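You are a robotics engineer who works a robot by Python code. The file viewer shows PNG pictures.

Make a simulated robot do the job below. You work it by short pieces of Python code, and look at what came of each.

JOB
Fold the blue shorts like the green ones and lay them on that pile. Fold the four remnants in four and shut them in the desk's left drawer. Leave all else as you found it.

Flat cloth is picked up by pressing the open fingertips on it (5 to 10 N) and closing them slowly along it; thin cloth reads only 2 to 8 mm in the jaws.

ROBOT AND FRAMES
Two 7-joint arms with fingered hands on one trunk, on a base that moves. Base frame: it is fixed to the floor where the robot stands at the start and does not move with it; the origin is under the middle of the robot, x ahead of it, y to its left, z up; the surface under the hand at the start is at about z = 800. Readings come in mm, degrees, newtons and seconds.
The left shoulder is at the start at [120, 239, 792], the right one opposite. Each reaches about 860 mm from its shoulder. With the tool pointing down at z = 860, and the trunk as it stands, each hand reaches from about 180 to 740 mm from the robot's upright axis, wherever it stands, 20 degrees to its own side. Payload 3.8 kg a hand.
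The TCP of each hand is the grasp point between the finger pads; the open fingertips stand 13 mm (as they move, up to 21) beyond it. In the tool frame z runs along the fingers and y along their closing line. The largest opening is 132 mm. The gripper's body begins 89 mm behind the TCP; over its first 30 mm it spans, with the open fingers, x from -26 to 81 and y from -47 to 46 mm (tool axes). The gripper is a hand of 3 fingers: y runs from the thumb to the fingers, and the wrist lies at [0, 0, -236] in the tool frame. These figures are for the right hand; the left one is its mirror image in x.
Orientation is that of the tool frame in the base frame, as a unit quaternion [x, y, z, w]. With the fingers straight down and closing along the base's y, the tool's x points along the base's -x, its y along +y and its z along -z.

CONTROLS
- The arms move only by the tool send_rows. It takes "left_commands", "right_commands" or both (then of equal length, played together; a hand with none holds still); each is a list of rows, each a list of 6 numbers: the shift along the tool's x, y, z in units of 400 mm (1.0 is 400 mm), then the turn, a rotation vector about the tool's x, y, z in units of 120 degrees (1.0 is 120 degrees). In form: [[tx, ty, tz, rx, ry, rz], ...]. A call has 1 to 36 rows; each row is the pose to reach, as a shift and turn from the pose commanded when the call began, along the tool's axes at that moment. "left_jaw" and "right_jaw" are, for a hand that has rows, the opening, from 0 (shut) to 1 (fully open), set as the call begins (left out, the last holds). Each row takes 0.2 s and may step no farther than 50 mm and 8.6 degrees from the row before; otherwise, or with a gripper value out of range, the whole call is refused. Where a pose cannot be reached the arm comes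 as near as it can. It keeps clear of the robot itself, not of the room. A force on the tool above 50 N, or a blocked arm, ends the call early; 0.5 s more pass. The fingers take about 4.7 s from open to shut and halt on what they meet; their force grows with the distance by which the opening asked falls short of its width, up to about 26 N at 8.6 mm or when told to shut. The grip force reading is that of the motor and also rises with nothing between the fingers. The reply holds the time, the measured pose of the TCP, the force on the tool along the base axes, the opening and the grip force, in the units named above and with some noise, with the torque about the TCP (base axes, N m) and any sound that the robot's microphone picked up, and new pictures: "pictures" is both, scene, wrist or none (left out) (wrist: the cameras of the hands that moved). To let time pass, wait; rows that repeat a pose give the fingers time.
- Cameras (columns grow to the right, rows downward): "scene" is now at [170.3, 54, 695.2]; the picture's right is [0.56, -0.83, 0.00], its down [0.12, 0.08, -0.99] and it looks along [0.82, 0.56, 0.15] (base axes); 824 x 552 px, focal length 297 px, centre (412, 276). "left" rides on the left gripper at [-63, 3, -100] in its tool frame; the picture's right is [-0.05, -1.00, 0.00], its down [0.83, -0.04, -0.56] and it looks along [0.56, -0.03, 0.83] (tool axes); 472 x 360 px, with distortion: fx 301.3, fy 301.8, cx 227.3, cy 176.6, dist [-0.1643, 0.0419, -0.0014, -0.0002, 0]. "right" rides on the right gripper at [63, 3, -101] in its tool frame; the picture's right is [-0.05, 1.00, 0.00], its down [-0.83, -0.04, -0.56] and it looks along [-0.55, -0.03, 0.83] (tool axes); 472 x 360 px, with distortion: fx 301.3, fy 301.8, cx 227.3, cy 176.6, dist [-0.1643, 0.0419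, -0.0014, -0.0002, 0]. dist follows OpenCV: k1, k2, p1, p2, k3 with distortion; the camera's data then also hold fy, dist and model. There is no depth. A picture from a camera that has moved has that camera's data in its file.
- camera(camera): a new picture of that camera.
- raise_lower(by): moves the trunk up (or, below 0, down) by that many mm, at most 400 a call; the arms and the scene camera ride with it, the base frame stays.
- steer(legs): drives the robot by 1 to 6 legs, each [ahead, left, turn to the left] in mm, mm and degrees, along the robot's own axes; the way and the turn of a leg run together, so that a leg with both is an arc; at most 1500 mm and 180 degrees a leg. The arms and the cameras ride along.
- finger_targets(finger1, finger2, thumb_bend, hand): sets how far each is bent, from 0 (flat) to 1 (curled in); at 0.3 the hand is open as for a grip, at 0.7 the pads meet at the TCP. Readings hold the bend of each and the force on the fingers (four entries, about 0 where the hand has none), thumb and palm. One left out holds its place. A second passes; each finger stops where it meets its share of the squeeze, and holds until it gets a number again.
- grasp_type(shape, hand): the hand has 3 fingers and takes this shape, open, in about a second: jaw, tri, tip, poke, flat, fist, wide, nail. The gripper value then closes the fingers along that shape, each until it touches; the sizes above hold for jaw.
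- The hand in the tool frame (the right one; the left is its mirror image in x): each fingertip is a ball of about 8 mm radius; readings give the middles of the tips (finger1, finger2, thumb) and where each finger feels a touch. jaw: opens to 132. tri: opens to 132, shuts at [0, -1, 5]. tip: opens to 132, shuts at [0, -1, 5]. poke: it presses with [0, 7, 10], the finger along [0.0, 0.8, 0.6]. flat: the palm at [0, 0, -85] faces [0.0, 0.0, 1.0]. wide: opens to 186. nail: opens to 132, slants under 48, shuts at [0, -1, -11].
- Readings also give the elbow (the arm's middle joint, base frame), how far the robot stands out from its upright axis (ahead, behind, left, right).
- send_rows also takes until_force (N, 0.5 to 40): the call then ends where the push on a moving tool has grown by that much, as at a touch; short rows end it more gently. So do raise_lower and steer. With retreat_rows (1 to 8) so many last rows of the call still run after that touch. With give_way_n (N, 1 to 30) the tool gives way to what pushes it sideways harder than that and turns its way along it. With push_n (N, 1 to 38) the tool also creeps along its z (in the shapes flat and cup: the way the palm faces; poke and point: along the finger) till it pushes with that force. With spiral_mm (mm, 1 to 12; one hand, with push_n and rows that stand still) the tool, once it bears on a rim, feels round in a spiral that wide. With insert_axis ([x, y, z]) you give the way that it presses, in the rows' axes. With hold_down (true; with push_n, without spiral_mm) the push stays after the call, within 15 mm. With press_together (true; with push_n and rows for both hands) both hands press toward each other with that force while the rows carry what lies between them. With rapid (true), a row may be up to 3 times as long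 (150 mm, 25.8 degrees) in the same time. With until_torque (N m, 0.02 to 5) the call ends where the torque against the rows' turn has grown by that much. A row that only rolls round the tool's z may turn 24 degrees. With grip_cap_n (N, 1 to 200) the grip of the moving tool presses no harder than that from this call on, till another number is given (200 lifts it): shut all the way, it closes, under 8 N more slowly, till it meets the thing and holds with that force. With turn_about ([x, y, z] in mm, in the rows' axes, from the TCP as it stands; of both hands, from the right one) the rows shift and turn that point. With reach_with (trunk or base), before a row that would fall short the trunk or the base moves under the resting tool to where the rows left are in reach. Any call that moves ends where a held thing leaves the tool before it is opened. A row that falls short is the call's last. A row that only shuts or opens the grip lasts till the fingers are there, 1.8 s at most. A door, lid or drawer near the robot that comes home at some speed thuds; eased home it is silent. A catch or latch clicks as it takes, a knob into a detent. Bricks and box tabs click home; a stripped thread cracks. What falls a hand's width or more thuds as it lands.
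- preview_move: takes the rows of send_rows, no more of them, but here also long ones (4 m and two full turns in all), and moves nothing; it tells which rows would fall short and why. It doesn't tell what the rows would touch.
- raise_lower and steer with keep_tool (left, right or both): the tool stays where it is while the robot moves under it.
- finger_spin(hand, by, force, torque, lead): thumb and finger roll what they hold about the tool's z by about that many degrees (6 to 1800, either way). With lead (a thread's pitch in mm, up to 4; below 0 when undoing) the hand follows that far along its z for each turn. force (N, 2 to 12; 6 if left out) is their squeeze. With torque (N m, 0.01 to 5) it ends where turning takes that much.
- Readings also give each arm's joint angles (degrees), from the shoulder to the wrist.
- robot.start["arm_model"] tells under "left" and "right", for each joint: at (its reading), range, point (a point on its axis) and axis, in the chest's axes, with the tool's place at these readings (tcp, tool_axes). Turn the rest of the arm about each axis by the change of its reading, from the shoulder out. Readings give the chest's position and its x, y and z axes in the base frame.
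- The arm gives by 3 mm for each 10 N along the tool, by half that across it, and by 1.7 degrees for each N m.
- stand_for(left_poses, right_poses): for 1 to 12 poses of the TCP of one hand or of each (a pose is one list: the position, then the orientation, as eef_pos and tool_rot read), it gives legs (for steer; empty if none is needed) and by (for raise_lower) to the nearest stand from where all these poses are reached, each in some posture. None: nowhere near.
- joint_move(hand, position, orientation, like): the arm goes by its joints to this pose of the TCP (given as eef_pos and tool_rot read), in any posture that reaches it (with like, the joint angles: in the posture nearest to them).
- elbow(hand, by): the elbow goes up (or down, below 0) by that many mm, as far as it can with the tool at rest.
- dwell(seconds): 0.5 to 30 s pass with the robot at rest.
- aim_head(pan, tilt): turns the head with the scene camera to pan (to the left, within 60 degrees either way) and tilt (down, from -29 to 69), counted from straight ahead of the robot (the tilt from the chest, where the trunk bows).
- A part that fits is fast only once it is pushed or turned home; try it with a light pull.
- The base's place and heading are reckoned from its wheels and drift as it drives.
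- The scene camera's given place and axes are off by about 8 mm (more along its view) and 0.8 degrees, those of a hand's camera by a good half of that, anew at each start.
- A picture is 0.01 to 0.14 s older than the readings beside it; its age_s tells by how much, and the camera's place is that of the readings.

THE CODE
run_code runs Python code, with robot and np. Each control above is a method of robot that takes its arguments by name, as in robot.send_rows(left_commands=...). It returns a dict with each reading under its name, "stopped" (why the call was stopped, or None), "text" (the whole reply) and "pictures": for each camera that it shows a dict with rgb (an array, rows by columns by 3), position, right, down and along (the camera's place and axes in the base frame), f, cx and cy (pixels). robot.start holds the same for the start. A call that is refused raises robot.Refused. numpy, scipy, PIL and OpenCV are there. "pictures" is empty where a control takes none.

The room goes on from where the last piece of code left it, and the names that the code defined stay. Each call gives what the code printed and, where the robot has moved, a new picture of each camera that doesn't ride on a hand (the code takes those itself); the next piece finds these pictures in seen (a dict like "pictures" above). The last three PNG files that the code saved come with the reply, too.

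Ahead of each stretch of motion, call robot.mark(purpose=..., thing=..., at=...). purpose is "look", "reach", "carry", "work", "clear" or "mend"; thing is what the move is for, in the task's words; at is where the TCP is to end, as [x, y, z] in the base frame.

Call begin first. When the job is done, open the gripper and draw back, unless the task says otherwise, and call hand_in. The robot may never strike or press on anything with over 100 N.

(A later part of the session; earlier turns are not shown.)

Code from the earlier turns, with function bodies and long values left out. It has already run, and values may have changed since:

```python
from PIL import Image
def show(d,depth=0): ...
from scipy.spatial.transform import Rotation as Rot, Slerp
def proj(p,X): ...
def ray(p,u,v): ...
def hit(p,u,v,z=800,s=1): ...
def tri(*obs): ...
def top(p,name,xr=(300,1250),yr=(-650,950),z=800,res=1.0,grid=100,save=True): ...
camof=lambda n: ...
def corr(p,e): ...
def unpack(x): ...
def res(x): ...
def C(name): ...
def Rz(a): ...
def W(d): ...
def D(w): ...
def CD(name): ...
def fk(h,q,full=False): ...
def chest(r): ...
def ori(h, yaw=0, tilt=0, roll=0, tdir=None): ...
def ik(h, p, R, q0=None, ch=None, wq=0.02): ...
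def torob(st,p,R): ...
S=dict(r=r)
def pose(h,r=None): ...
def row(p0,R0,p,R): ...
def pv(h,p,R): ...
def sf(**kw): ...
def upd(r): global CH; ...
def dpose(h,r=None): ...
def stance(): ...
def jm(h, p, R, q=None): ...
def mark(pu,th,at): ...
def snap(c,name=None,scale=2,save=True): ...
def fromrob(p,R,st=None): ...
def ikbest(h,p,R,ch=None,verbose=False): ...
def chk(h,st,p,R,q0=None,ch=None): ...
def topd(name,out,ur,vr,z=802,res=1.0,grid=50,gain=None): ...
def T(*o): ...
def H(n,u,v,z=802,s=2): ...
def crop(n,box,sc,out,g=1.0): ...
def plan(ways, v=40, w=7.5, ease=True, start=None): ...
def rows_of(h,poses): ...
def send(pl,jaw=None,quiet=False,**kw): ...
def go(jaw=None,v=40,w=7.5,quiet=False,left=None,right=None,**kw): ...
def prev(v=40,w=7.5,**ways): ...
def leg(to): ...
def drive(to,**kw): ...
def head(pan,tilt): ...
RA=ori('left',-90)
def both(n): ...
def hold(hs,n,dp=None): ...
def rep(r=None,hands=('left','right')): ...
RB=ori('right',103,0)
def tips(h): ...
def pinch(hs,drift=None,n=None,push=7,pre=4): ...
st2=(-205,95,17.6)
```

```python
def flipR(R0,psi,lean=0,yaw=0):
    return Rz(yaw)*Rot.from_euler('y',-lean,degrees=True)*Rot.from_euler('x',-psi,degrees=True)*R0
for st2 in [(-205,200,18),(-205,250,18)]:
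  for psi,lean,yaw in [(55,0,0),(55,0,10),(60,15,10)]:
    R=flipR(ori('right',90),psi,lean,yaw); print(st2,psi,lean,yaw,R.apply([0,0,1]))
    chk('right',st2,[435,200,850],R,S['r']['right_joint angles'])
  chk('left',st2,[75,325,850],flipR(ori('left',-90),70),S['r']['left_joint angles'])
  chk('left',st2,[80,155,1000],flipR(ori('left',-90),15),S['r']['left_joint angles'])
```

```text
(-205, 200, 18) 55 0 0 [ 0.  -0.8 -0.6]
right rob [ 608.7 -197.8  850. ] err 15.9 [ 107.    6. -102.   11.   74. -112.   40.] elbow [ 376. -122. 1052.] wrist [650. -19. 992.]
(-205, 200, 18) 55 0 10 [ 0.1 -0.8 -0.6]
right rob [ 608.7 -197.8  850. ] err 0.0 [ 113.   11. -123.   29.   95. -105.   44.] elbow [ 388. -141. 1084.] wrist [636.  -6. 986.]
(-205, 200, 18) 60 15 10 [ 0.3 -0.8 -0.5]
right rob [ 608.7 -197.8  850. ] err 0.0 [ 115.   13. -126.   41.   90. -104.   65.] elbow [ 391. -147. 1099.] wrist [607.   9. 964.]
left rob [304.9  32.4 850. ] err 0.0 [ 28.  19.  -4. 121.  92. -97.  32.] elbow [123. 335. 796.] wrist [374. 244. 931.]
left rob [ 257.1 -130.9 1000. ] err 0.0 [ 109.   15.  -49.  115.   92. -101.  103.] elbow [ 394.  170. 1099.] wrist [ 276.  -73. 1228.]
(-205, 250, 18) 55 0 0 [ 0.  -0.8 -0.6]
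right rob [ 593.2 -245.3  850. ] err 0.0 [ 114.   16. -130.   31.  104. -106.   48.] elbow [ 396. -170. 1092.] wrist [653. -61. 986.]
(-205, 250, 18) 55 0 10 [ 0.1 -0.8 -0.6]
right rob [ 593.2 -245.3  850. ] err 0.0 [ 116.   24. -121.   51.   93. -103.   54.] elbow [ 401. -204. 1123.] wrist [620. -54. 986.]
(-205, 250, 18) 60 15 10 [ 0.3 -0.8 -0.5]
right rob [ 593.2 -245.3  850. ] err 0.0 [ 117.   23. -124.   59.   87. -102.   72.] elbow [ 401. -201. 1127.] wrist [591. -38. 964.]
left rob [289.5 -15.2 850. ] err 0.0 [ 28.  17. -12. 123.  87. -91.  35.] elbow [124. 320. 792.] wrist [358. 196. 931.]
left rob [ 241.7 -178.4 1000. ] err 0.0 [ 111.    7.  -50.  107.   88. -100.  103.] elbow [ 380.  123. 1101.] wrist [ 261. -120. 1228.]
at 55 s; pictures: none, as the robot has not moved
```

```python
mark('work','the blue shorts',[82,135,1004])
drive((-204,60,17.6))
both(10)
```

```text
t 58.2 stopped: None stance [-210.    72.9   17.8] chest z 1109.5
  left [  77.9  146.2 1003.8] z [-0.0, -0.26, -0.96] y [1.0, -0.0, -0.0] F [0.7, -0.1, -0.8] w 0.0 g 25.7 q [104, 39, -45, 127, 103, -98, 94] elb [  73.  482. 1111.]
  right [427.6 151.2 883. ] z [0.15, -0.16, -0.98] y [0.99, 0.09, 0.13] F [-1.0, -0.1, -0.4] w 2.4 g 25.6 q [97, 32, -51, 64, 59, -107, 59] elb [ 250.  -66. 1060.]
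at 58 s; pictures: scene, both.png
```

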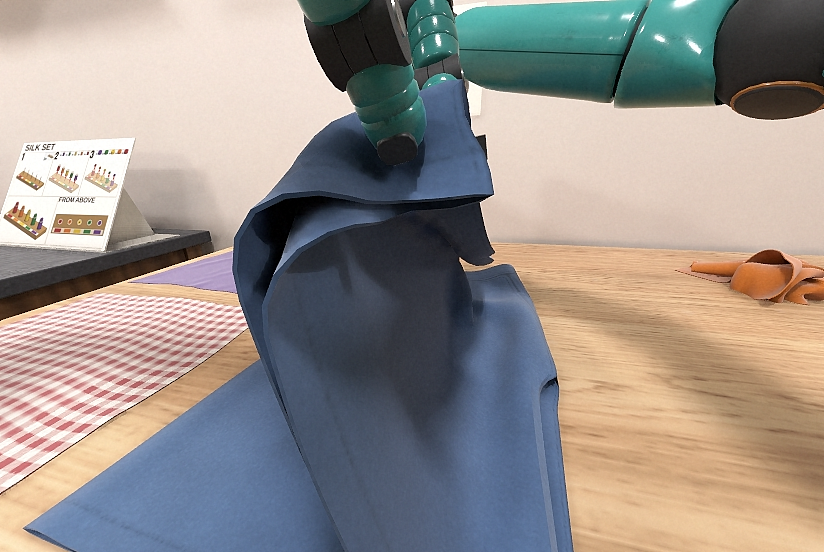

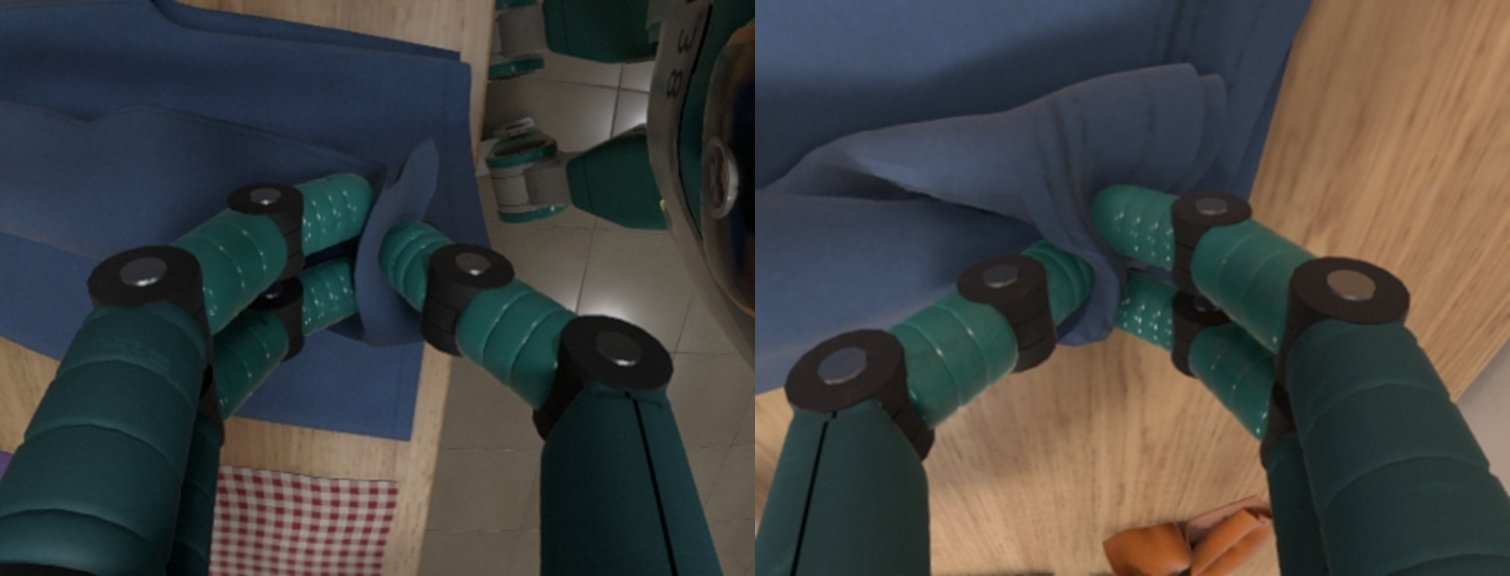

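```python
drive((-200,215,18),keep_tool='both')
snap('left','l11',save=False); print('left leg outer hem',H('l10',411,441,803,1.6),'inner',H('l10',460,52,803,1.6),'upper inner',H('l10',471,63,806,1.6),'red NR',H('l10',398,482,802,1.6))
WL=[([80,230,950],flipR(ori('left',-90),45)),([76,305,865],flipR(ori('left',-90),72))]
WR=[([430,165,885],flipR(ori('right',90),40,12,5)),([434,183,862],flipR(ori('right',90),63,14,6))]
prev(left=WL,right=WR,v=25,w=5)
```

```text
t 61.9 stopped: None stance [-199.8  218.2   18. ] chest z 1109.3
  left [  75.7  149.  1003.4] z [-0.01, -0.26, -0.97] y [1.0, -0.0, -0.0] F [0.8, 0.1, -0.9] w 0.0 g 26.4 q [115, 16, -54, 113, 96, -93, 104] elb [ 123.  491. 1136.]
  right [425.2 152.6 883.1] z [0.14, -0.16, -0.98] y [0.99, 0.09, 0.13] F [-0.8, 0.1, -0.3] w 2.4 g 25.1 q [84, 54, -44, 90, 65, -110, 59] elb [ 250.  -63. 1045.]
left leg outer hem [ 28.2 356.2 803. ] inner [ 20.2  69.9 803. ] upper inner [ 13.4  76.4 806. ] red NR [ 35.2 400.2 802. ]
13 rows: ['every row is in reach']
at 62 s; pictures: scene
```

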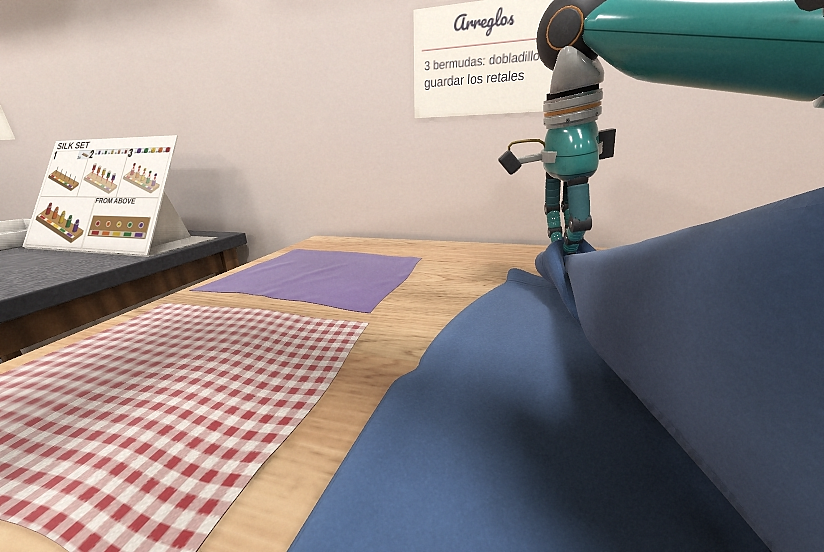

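```python
mark('work','the blue shorts',[76,305,865])
go(left=WL,right=WR,v=25,w=5)
head(-18,32); both(12); snap('scene','s12',save=False);
```

```text
t 65.2 stopped: None stance [-199.8  218.3   18. ] chest z 1108.3
  left [ 76.5 305.9 865.1] z [0.01, -0.95, -0.3] y [1.0, 0.0, 0.0] F [2.7, -1.7, 0.0] w 0.0 g 26.0 q [39, 50, -33, 125, 109, -56, 29] elb [-160.  710.  890.]
  right [432.5 183.8 862.5] z [0.2, -0.87, -0.44] y [0.96, 0.1, 0.24] F [-3.7, 1.4, 0.1] w 2.4 g 25.9 q [113, 18, -116, 45, 82, -112, 66] elb [ 232.  169. 1096.]
at 66 s; pictures: scene, both.png
```

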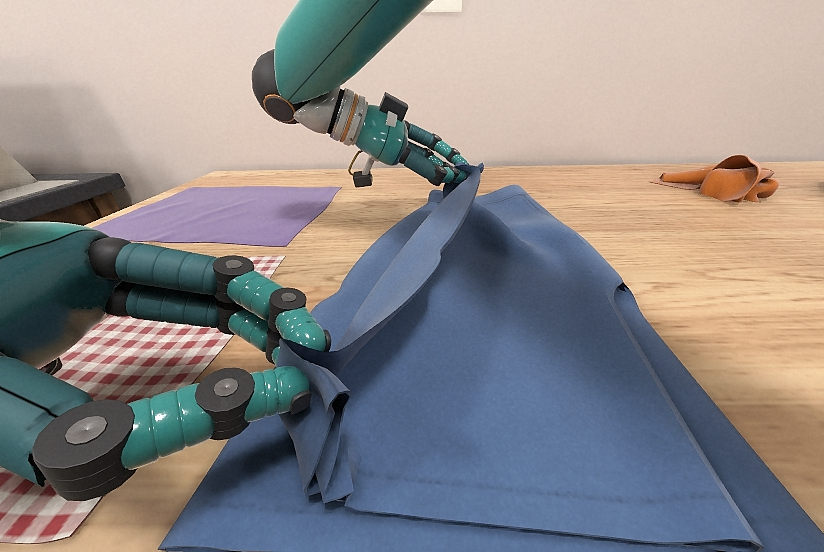

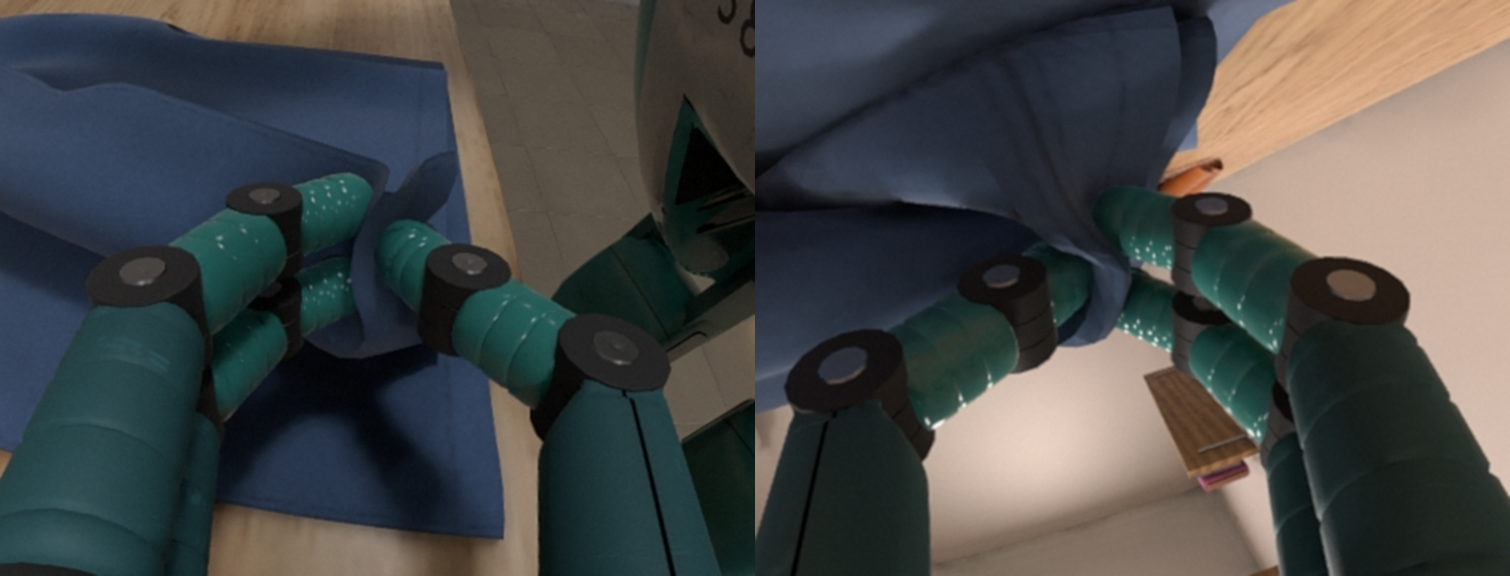

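```python
a=topd('s12','t',(-30,560),(-30,430),z=806,res=.7); b=topd('l12','t',(-30,560),(-30,430),z=806,res=.7)
Image.fromarray(np.hstack([a,b])).save('t.png')
```

```text
at 66 s; pictures: t.png
```

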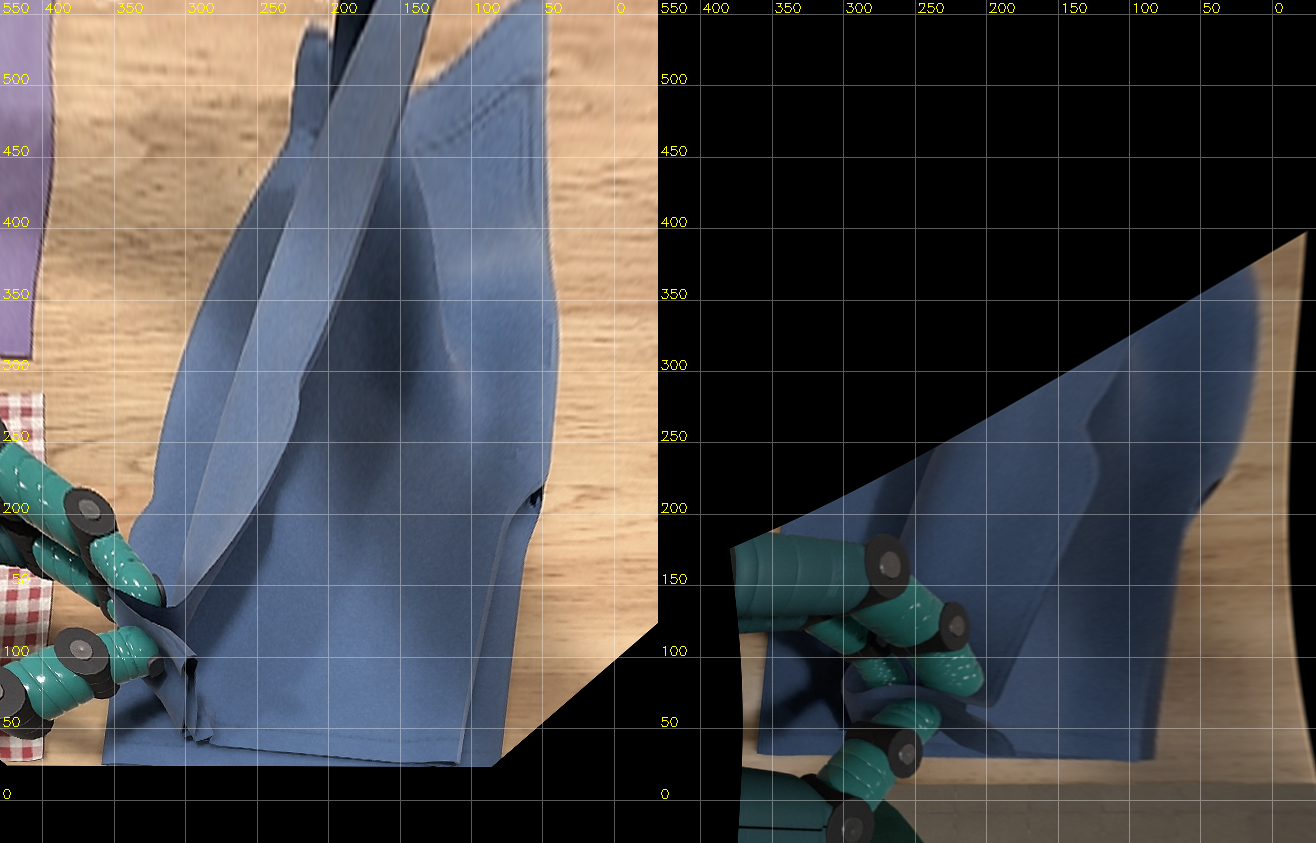

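```python
FL=lambda psi: flipR(ori('left',-90),psi)
FR=lambda psi,l=10,y=5: flipR(ori('right',90),psi,l,y)
UL=[([79,205,985],FL(68)),([83,72,1058],FL(62))]
UR=[([428,125,905],FR(40)),([422,35,945],FR(25,5))]
chk('left',stance(),*UL[1],S['r']['left_joint angles']); chk('right',stance(),*UR[1],S['r']['right_joint angles'])
prev(left=UL,right=UR,v=28,w=5)
```

```text
left rob [ 223.7 -226.5 1058. ] err 0.0 [ 86.  10. -41. 123.  72. -72.  97.] elbow [361. 181. 968.] wrist [ 288.  -28. 1169.]
right rob [ 534.7 -366.5  945. ] err 0.0 [ 114.   74.  -87.   94.   85. -102.   57.] elbow [ 306. -450. 1188.] wrist [ 539. -265. 1158.]
13 rows: ['every row is in reach']
at 66 s; pictures: scene
```

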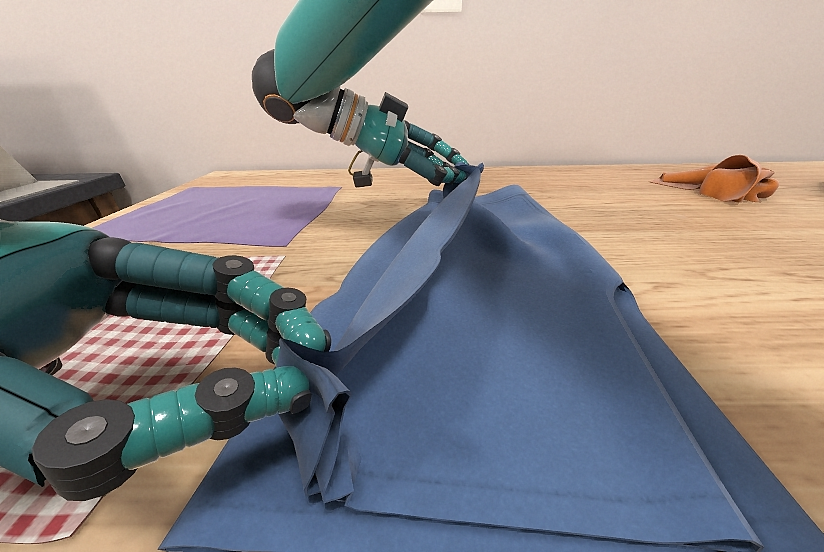

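```python
mark('mend','the blue shorts',[83,72,1058])
go(left=UL,right=UR,v=28,w=5)
head(-45,35); both(13); snap('scene','s13',save=False);
```

```text
t 69.5 stopped: None stance [-199.8  218.3   18. ] chest z 1112.2
  left [  82.5   69.7 1056.4] z [-0.01, -0.88, -0.47] y [1.0, -0.01, -0.0] F [0.1, 0.0, -0.4] w 0.0 g 25.9 q [92, 17, -48, 123, 76, -60, 100] elb [  99.  534. 1015.]
  right [423.5  35.2 945.2] z [0.12, -0.42, -0.9] y [0.99, 0.09, 0.09] F [-0.6, 0.3, -0.8] w 2.4 g 25.7 q [126, 72, -107, 94, 92, -92, 58] elb [ 224. -100. 1232.]
at 72 s; pictures: scene, both.png
```

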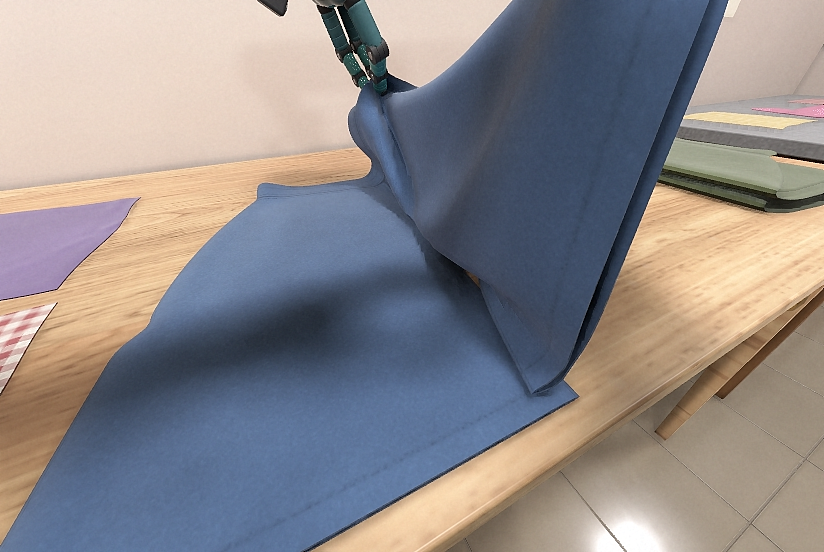

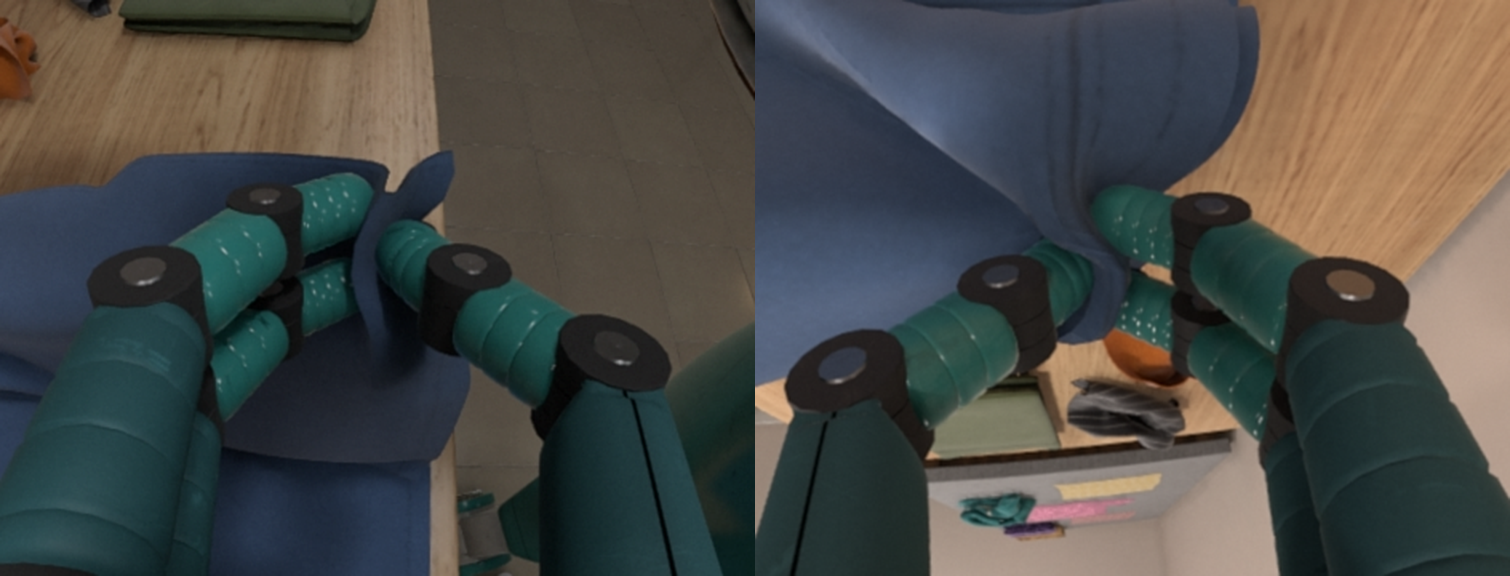

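```python
print(H('s13',533,393,806,1),H('s13',579,397,803,1))
go(left=[([82,52,1082],FL(62))],right=[([422,28,955],FR(25,5))],v=15)
```

```text
[ 32.8 102.3 806. ] [ 19.3  77.9 803. ]
t 72.7 stopped: None stance [-199.8  218.3   18. ] chest z 1112.2
  left [  82.4   52.1 1082.7] z [0.0, -0.88, -0.47] y [1.0, 0.0, 0.0] F [0.4, -0.1, -0.8] w 0.0 g 26.5 q [96, 14, -46, 121, 75, -61, 102] elb [ 108.  513. 1036.]
  right [422.   27.2 954.7] z [0.11, -0.41, -0.9] y [0.99, 0.08, 0.08] F [-0.8, 0.2, -0.3] w 2.4 g 25.8 q [127, 73, -107, 94, 92, -93, 56] elb [ 219. -107. 1235.]
at 73 s; pictures: scene
```

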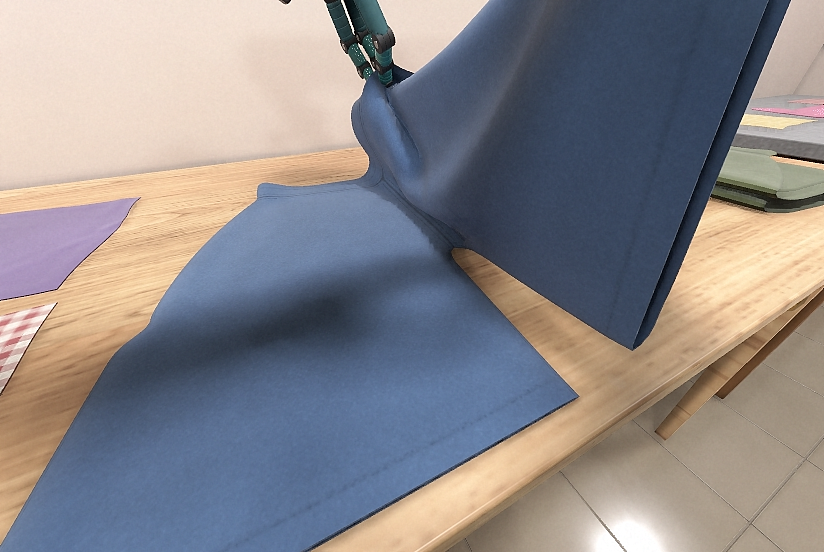

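```python
mark('work','the blue shorts',[76,275,860])
go(left=[([78,72,1060],FL(64)),([77,110,1018],FL(66)),([76,195,935],FL(70)),([75,277,858],FL(76))],
   right=[([424,40,948],FR(28,6)),([426,62,935],FR(36,8)),([429,112,900],FR(50,12)),([431,162,862],FR(63,14,6))],v=22,w=5)
head(-18,32); snap('scene','s14',save=False); topd('s14','t',(-30,560),(-30,430),z=806,res=.9);
```

```text
t 76.7 stopped: None stance [-199.8  218.3   18. ] chest z 1109.0
  left [ 74.4 278.  858.2] z [0.01, -0.97, -0.25] y [1.0, 0.01, 0.0] F [1.7, -1.5, 0.1] w 0.0 g 26.4 q [42, 49, -40, 124, 110, -49, 26] elb [-150.  706.  889.]
  right [429.9 162.9 863.2] z [0.21, -0.87, -0.44] y [0.97, 0.11, 0.24] F [-2.7, 0.5, -0.3] w 2.4 g 25.9 q [115, 23, -118, 54, 83, -110, 70] elb [ 243.  148. 1113.]
at 78 s; pictures: scene, t.png
```

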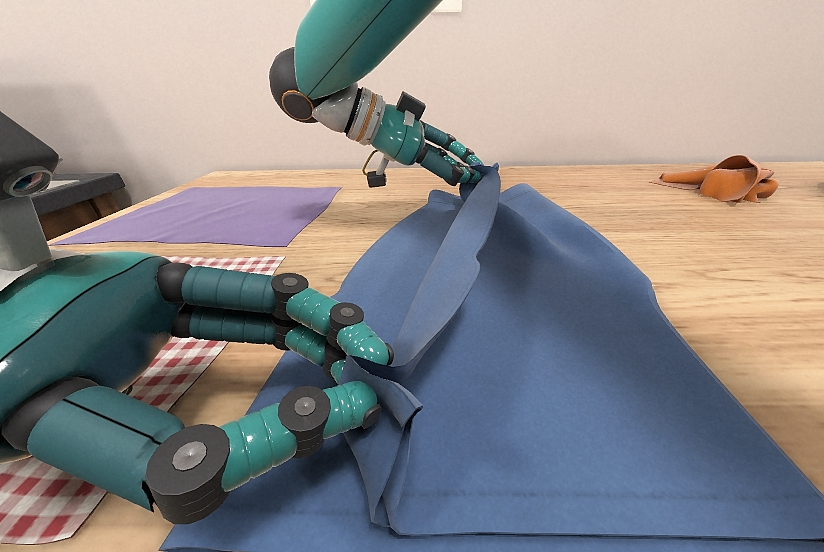

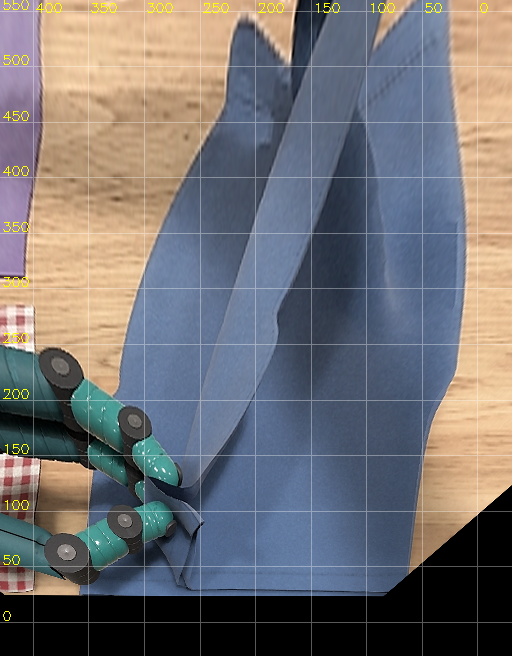

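```python
mark('work','the blue shorts',[75,308,838])
go(left=[([75,292,855],FL(76)),([74,308,839],FL(72))],right=[([431,173,860],FR(63,14,6)),([431,184,848],FR(60,14,6))],v=10,w=4,quiet=True)
mark('clear','the blue shorts',[65,400,900])
r=send(hold(['left','right'],5,dict(left=[-4,6,0],right=[4,6,0])),jaw=dict(left=40,right=40),quiet=True)
go(left=[([68,365,850],FL(68)),([65,395,900],FL(55))],right=[([433,230,862],FR(55,18,10)),([425,260,910],FR(40,22,10))],v=18,w=5)
snap('scene','s15',save=False); topd('s15','t',(-30,560),(-30,430),z=808,res=.9);
```

```text
t 83.1 stopped: None stance [-199.8  218.3   18. ] chest z 1110.2
  left [ 64.8 394.9 900.2] z [0.0, -0.82, -0.57] y [1.0, -0.0, 0.01] F [0.2, 0.2, 0.1] w 41.1 g 0.1 q [47, 72, -29, 132, 116, -60, 35] elb [-168.  775. 1008.]
  right [425.4 260.3 909.8] z [0.39, -0.58, -0.72] y [0.91, 0.16, 0.37] F [-0.9, -0.6, -0.2] w 39.8 g 0.0 q [125, 29, -108, 69, 85, -98, 79] elb [ 241.  134. 1186.]
at 83 s; pictures: scene, t.png
```

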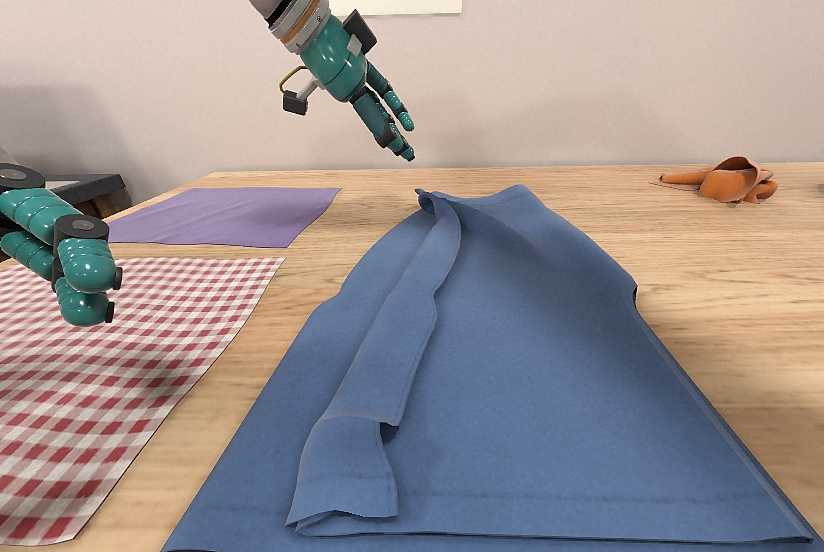

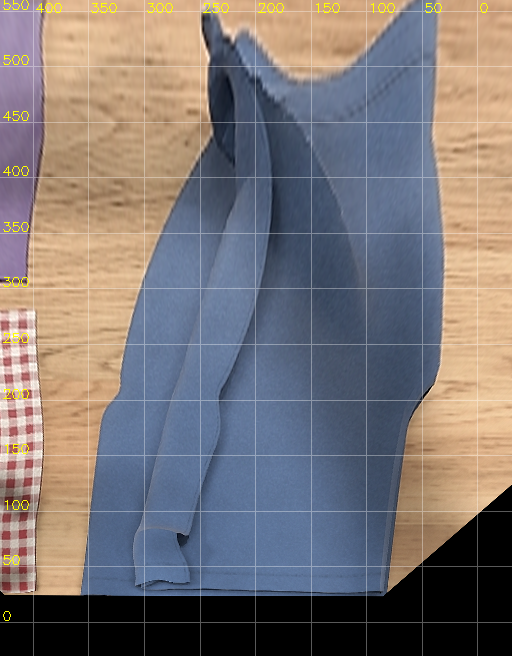

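```python
both(16); snap('scene','s16',save=False); crop('s16',(260,170,560,552),3,'c');
```

```text
at 83 s; pictures: both.png, c.png
```

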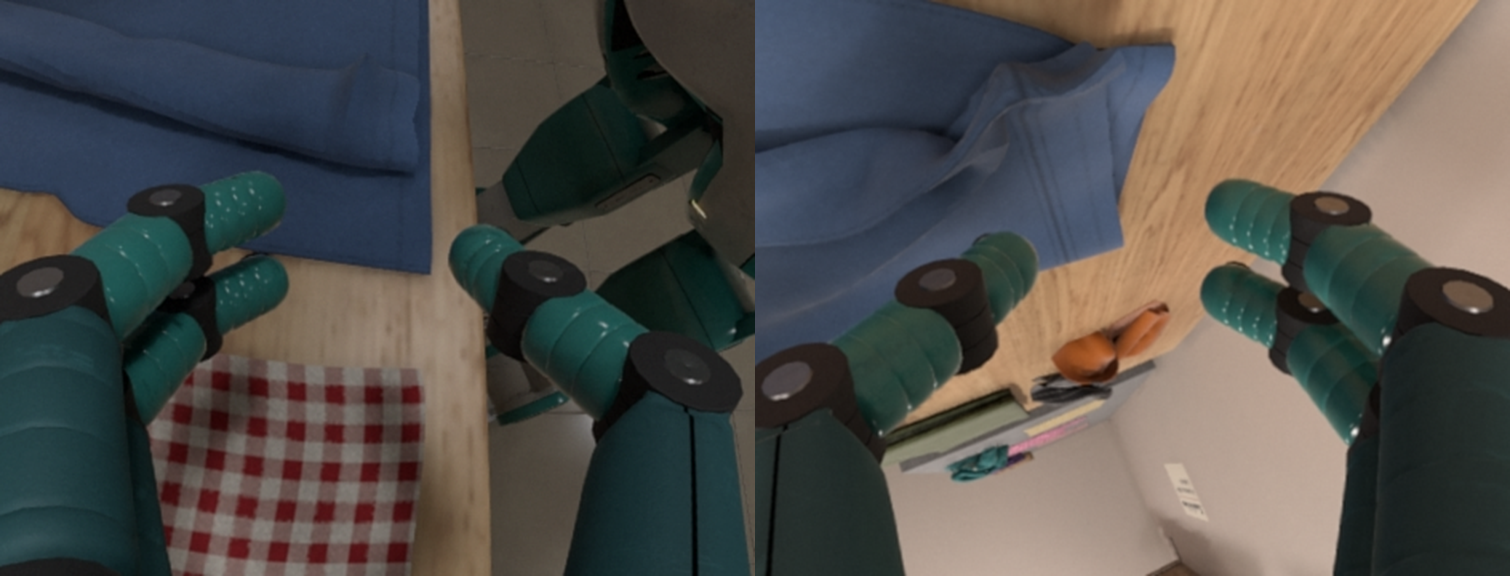

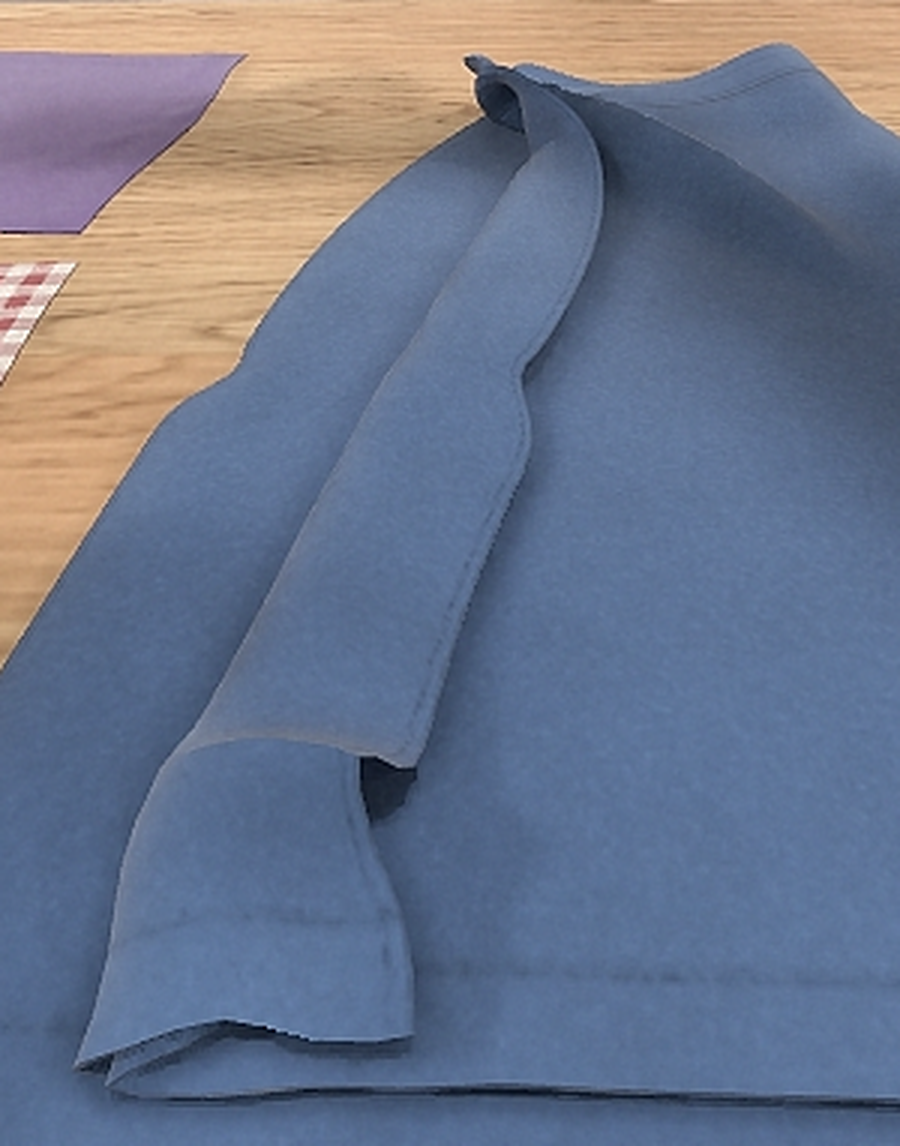

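```python
def T(*o):
    X,e=tri(*[(CD(n),u,v,s) for n,u,v,s in o]); return X,np.round(e,1)
print('pleat',T(('s16',398.3,425.7,1),('l16',367,57,1.6)))
print('corner',T(('s16',397.7,515.7,1),('l16',418,75,1.6)))
print('fold corner',T(('s16',286,525,1),('l16',417,171,1.6)))
print('lower corner',T(('s16',160,549,1),('l16',431,273,1.6)))
print('waist centre',T(('s16',520,185,1),('r16',1122-755,247,1.6)))
print('upper waist corner',T(('s16',415,189,1),('r16',1118-755,47,1.6)), H('r16',1174-755,45,812,1.6))
crop('r16',(0,0,300,220),4,'c');
```

```text
pleat (array([ 65. , 258.3, 832.8]), array([1.5, 1.5]))
corner (array([ 35.9, 257. , 819.9]), array([3.8, 3.8]))
fold corner (array([ 36.3, 307.5, 806.9]), array([2.9, 2.9]))
lower corner (array([ 29.6, 360.4, 803.1]), array([3.2, 3.2]))
waist centre (array([488.2,  70.1, 829.9]), array([1.6, 1.6]))
upper waist corner (array([463.9, 248.6, 830.6]), array([0.9, 0.9])) [500.9 224.7 812. ]
at 83 s; pictures: c.png
```

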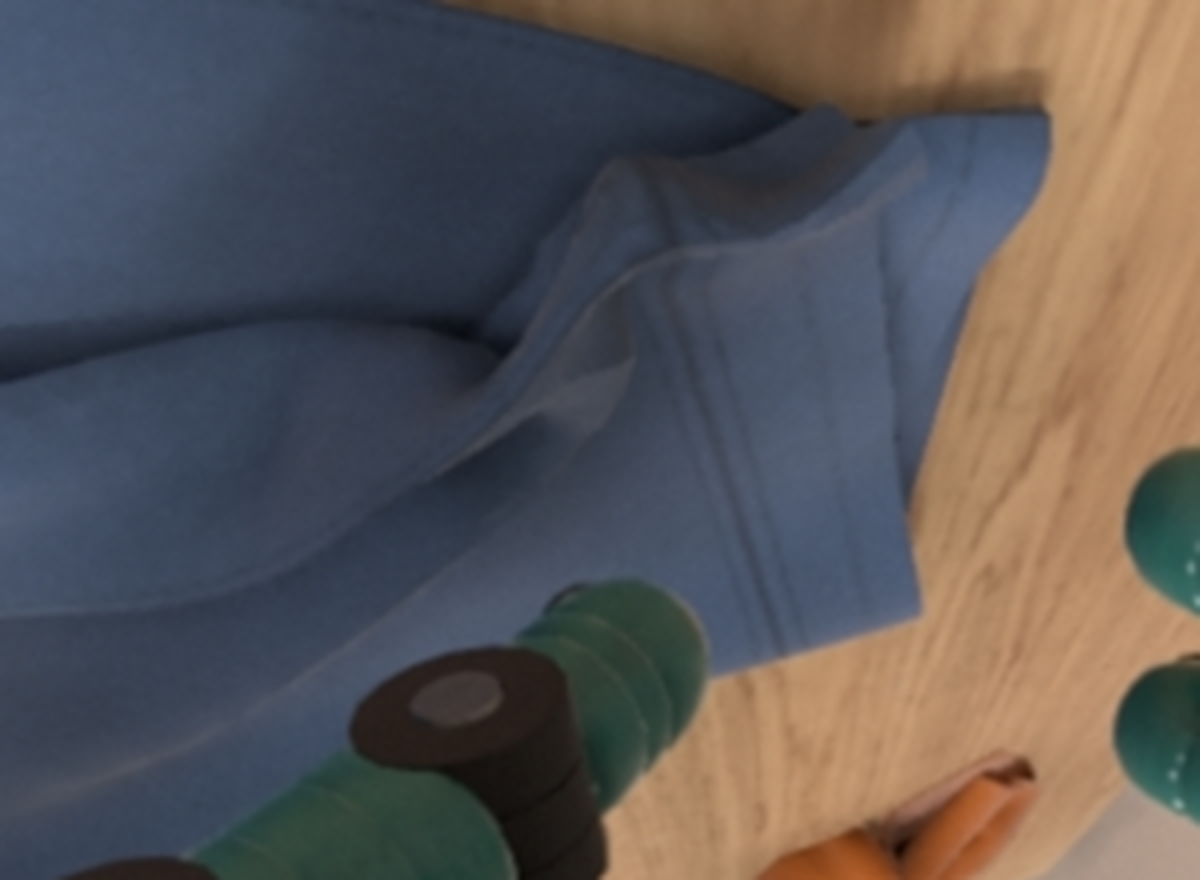

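```python
RA=ori('left',-90); RB=ori('right',80)
mark('mend','the blue shorts',[105,385,822])
go(left=[([95,290,890],FL(25)),([105,210,860],RA),([105,205,823],RA)],right=[([385,190,900],FR(15,8,0)),([362,152,868],RB),([360,148,828],RB)],jaw=dict(left=80,right=60),v=28,w=6)
snap('scene','s17',save=False)
go(left=[([105,290,822],RA),([105,385,822],RA)],right=[([363,225,824],RB),([366,305,823],RB)],v=14)
snap('scene','s18',save=False); crop('s17',(0,0,824,552),1,'c');
```

```text
t 86.6 stopped: None stance [-199.8  218.3   18. ] chest z 1109.7
  left [104.9 205.3 822.5] z [-0.0, -0.0, -1.0] y [1.0, 0.0, -0.0] F [0.3, 0.1, 0.2] w 79.2 g 0.1 q [102, 15, -75, 110, 78, -93, 98] elb [ 115.  504. 1048.]
  right [360.2 147.  829.8] z [0.01, -0.01, -1.0] y [0.98, -0.17, 0.01] F [-0.3, 0.5, -0.2] w 59.2 g 0.1 q [111, 70, -99, 102, 97, -69, 81] elb [ 239. -104. 1172.]
t 90.3 stopped: None stance [-199.8  218.3   18. ] chest z 1109.0
  left [104.9 384.7 822.2] z [-0.0, 0.0, -1.0] y [1.0, -0.01, -0.0] F [0.0, 0.3, 0.1] w 79.6 g 0.0 q [94, 48, -73, 129, 80, -90, 83] elb [  44.  676. 1065.]
  right [366.  304.5 822.5] z [-0.0, 0.0, -1.0] y [0.99, -0.17, -0.0] F [-0.2, 0.3, -0.5] w 59.2 g 0.1 q [114, 44, -96, 80, 101, -71, 85] elb [ 266.   38. 1149.]
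at 90 s; pictures: scene, c.png
```

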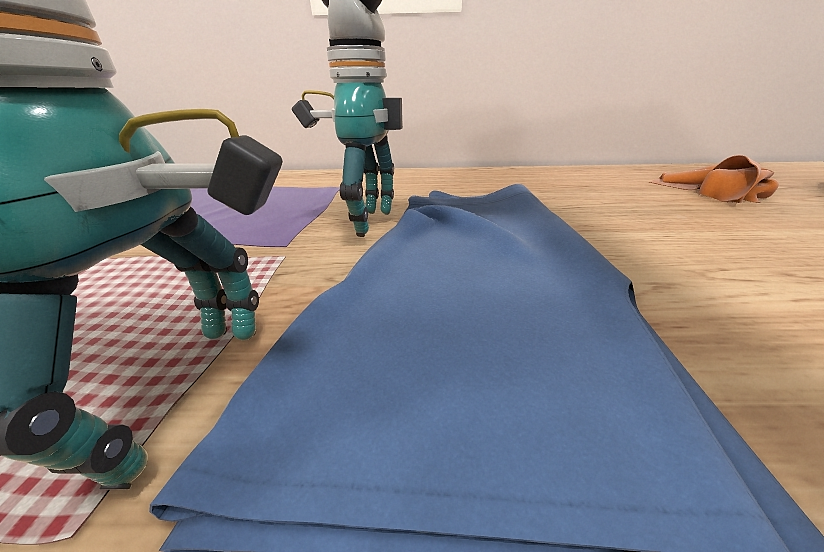

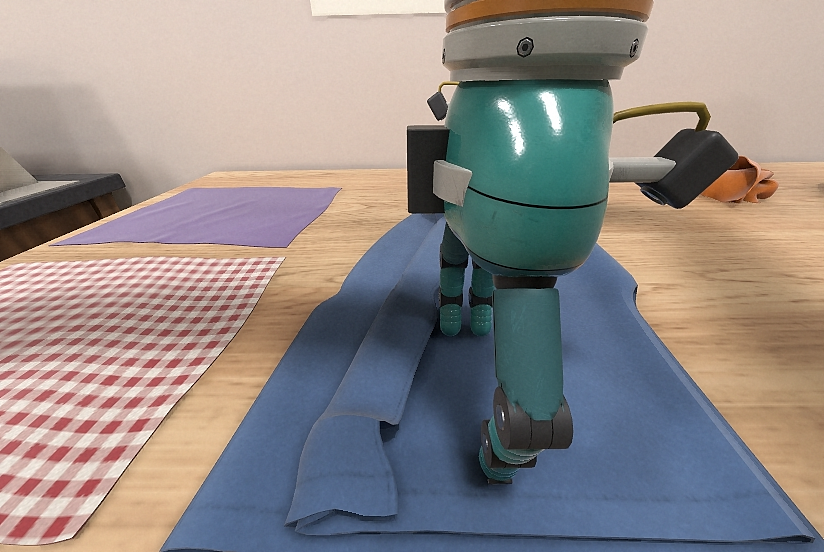

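```python
RB=ori('right',0,6)
chk('right',stance(),[460,135,825],RB,S['r']['right_joint angles'])
mark('reach','the blue shorts',[462,135,900])
go(left=[([100,410,870],RA),([90,440,900],ori('left',-60))],right=[([385,280,880],ori('right',60)),([462,135,905],RB)],jaw=dict(right=62),v=30,w=7)
snap('right','r19'); snap('scene','s19',save=False)
a=topd('r19','t',(200,560),(-30,400),z=810,res=.7); b=topd('s19','t',(-30,560),(-30,400),z=808,res=.7*590/360)
Image.fromarray(np.hstack([a[:514],b[:514]])).save('t.png')
```

```text
right rob [ 601.7 -283.1  825. ] err 0.0 [ 98.  65. -79.  82.  88. -76. 147.] elbow [ 331. -434. 1115.] wrist [ 578. -276. 1060.]
t 93.4 stopped: None stance [-199.8  218.3   18. ] chest z 1109.6
  left [ 90.6 440.6 900.3] z [0.0, -0.0, -1.0] y [0.87, 0.5, 0.0] F [-0.2, 0.1, 0.0] w 79.6 g 0.0 q [98, 62, -63, 135, 93, -93, 108] elb [  -3.  725. 1120.]
  right [461.6 135.1 904.3] z [0.1, 0.0, -0.99] y [-0.0, -1.0, -0.0] F [-0.5, 0.2, 0.0] w 61.2 g 0.1 q [119, 68, -100, 82, 103, -73, 145] elb [ 241.  -83. 1200.]
at 93 s; pictures: scene, r19.png, t.png
```

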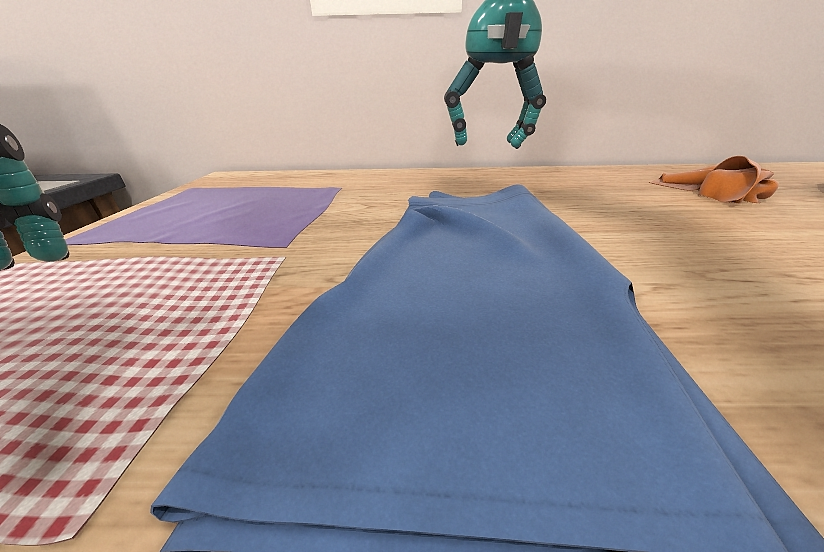

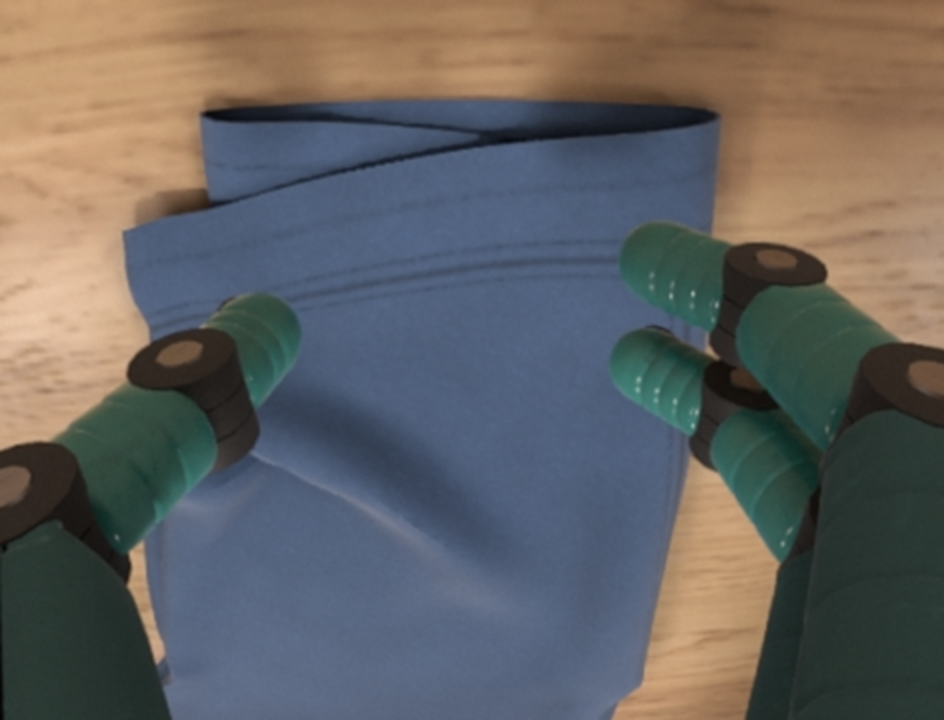

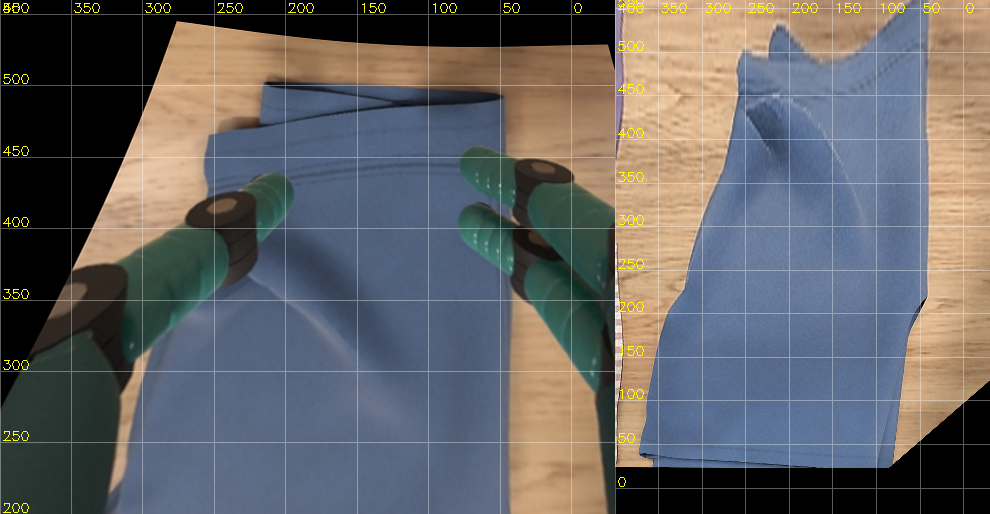

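```python
RB=ori('right',0,3)
mark('reach','the blue shorts',[461,135,820])
go(right=[([461,135,845],RB),([461,135,823],RB)],v=20,quiet=True)
pinch(['right'],push=8,pre=5)
snap('right','r20',scale=1.5);
```

```text
pressed [(np.float64(816.6), [-0.9, -0.7, 7.9])]
t 102.3 stopped: None stance [-199.8  218.3   18. ] chest z 1109.7
  right [462.2 137.1 815.9] z [0.06, 0.0, -1.0] y [-0.0, -1.0, -0.0] F [-1.1, 1.1, 8.1] w 0.7 g 26.1 q [110, 62, -102, 77, 103, -66, 143] elb [ 255.  -64. 1156.]
[('gap 13.9', [0.7, 0.66, 0.7])]
at 102 s; pictures: scene, r20.png
```

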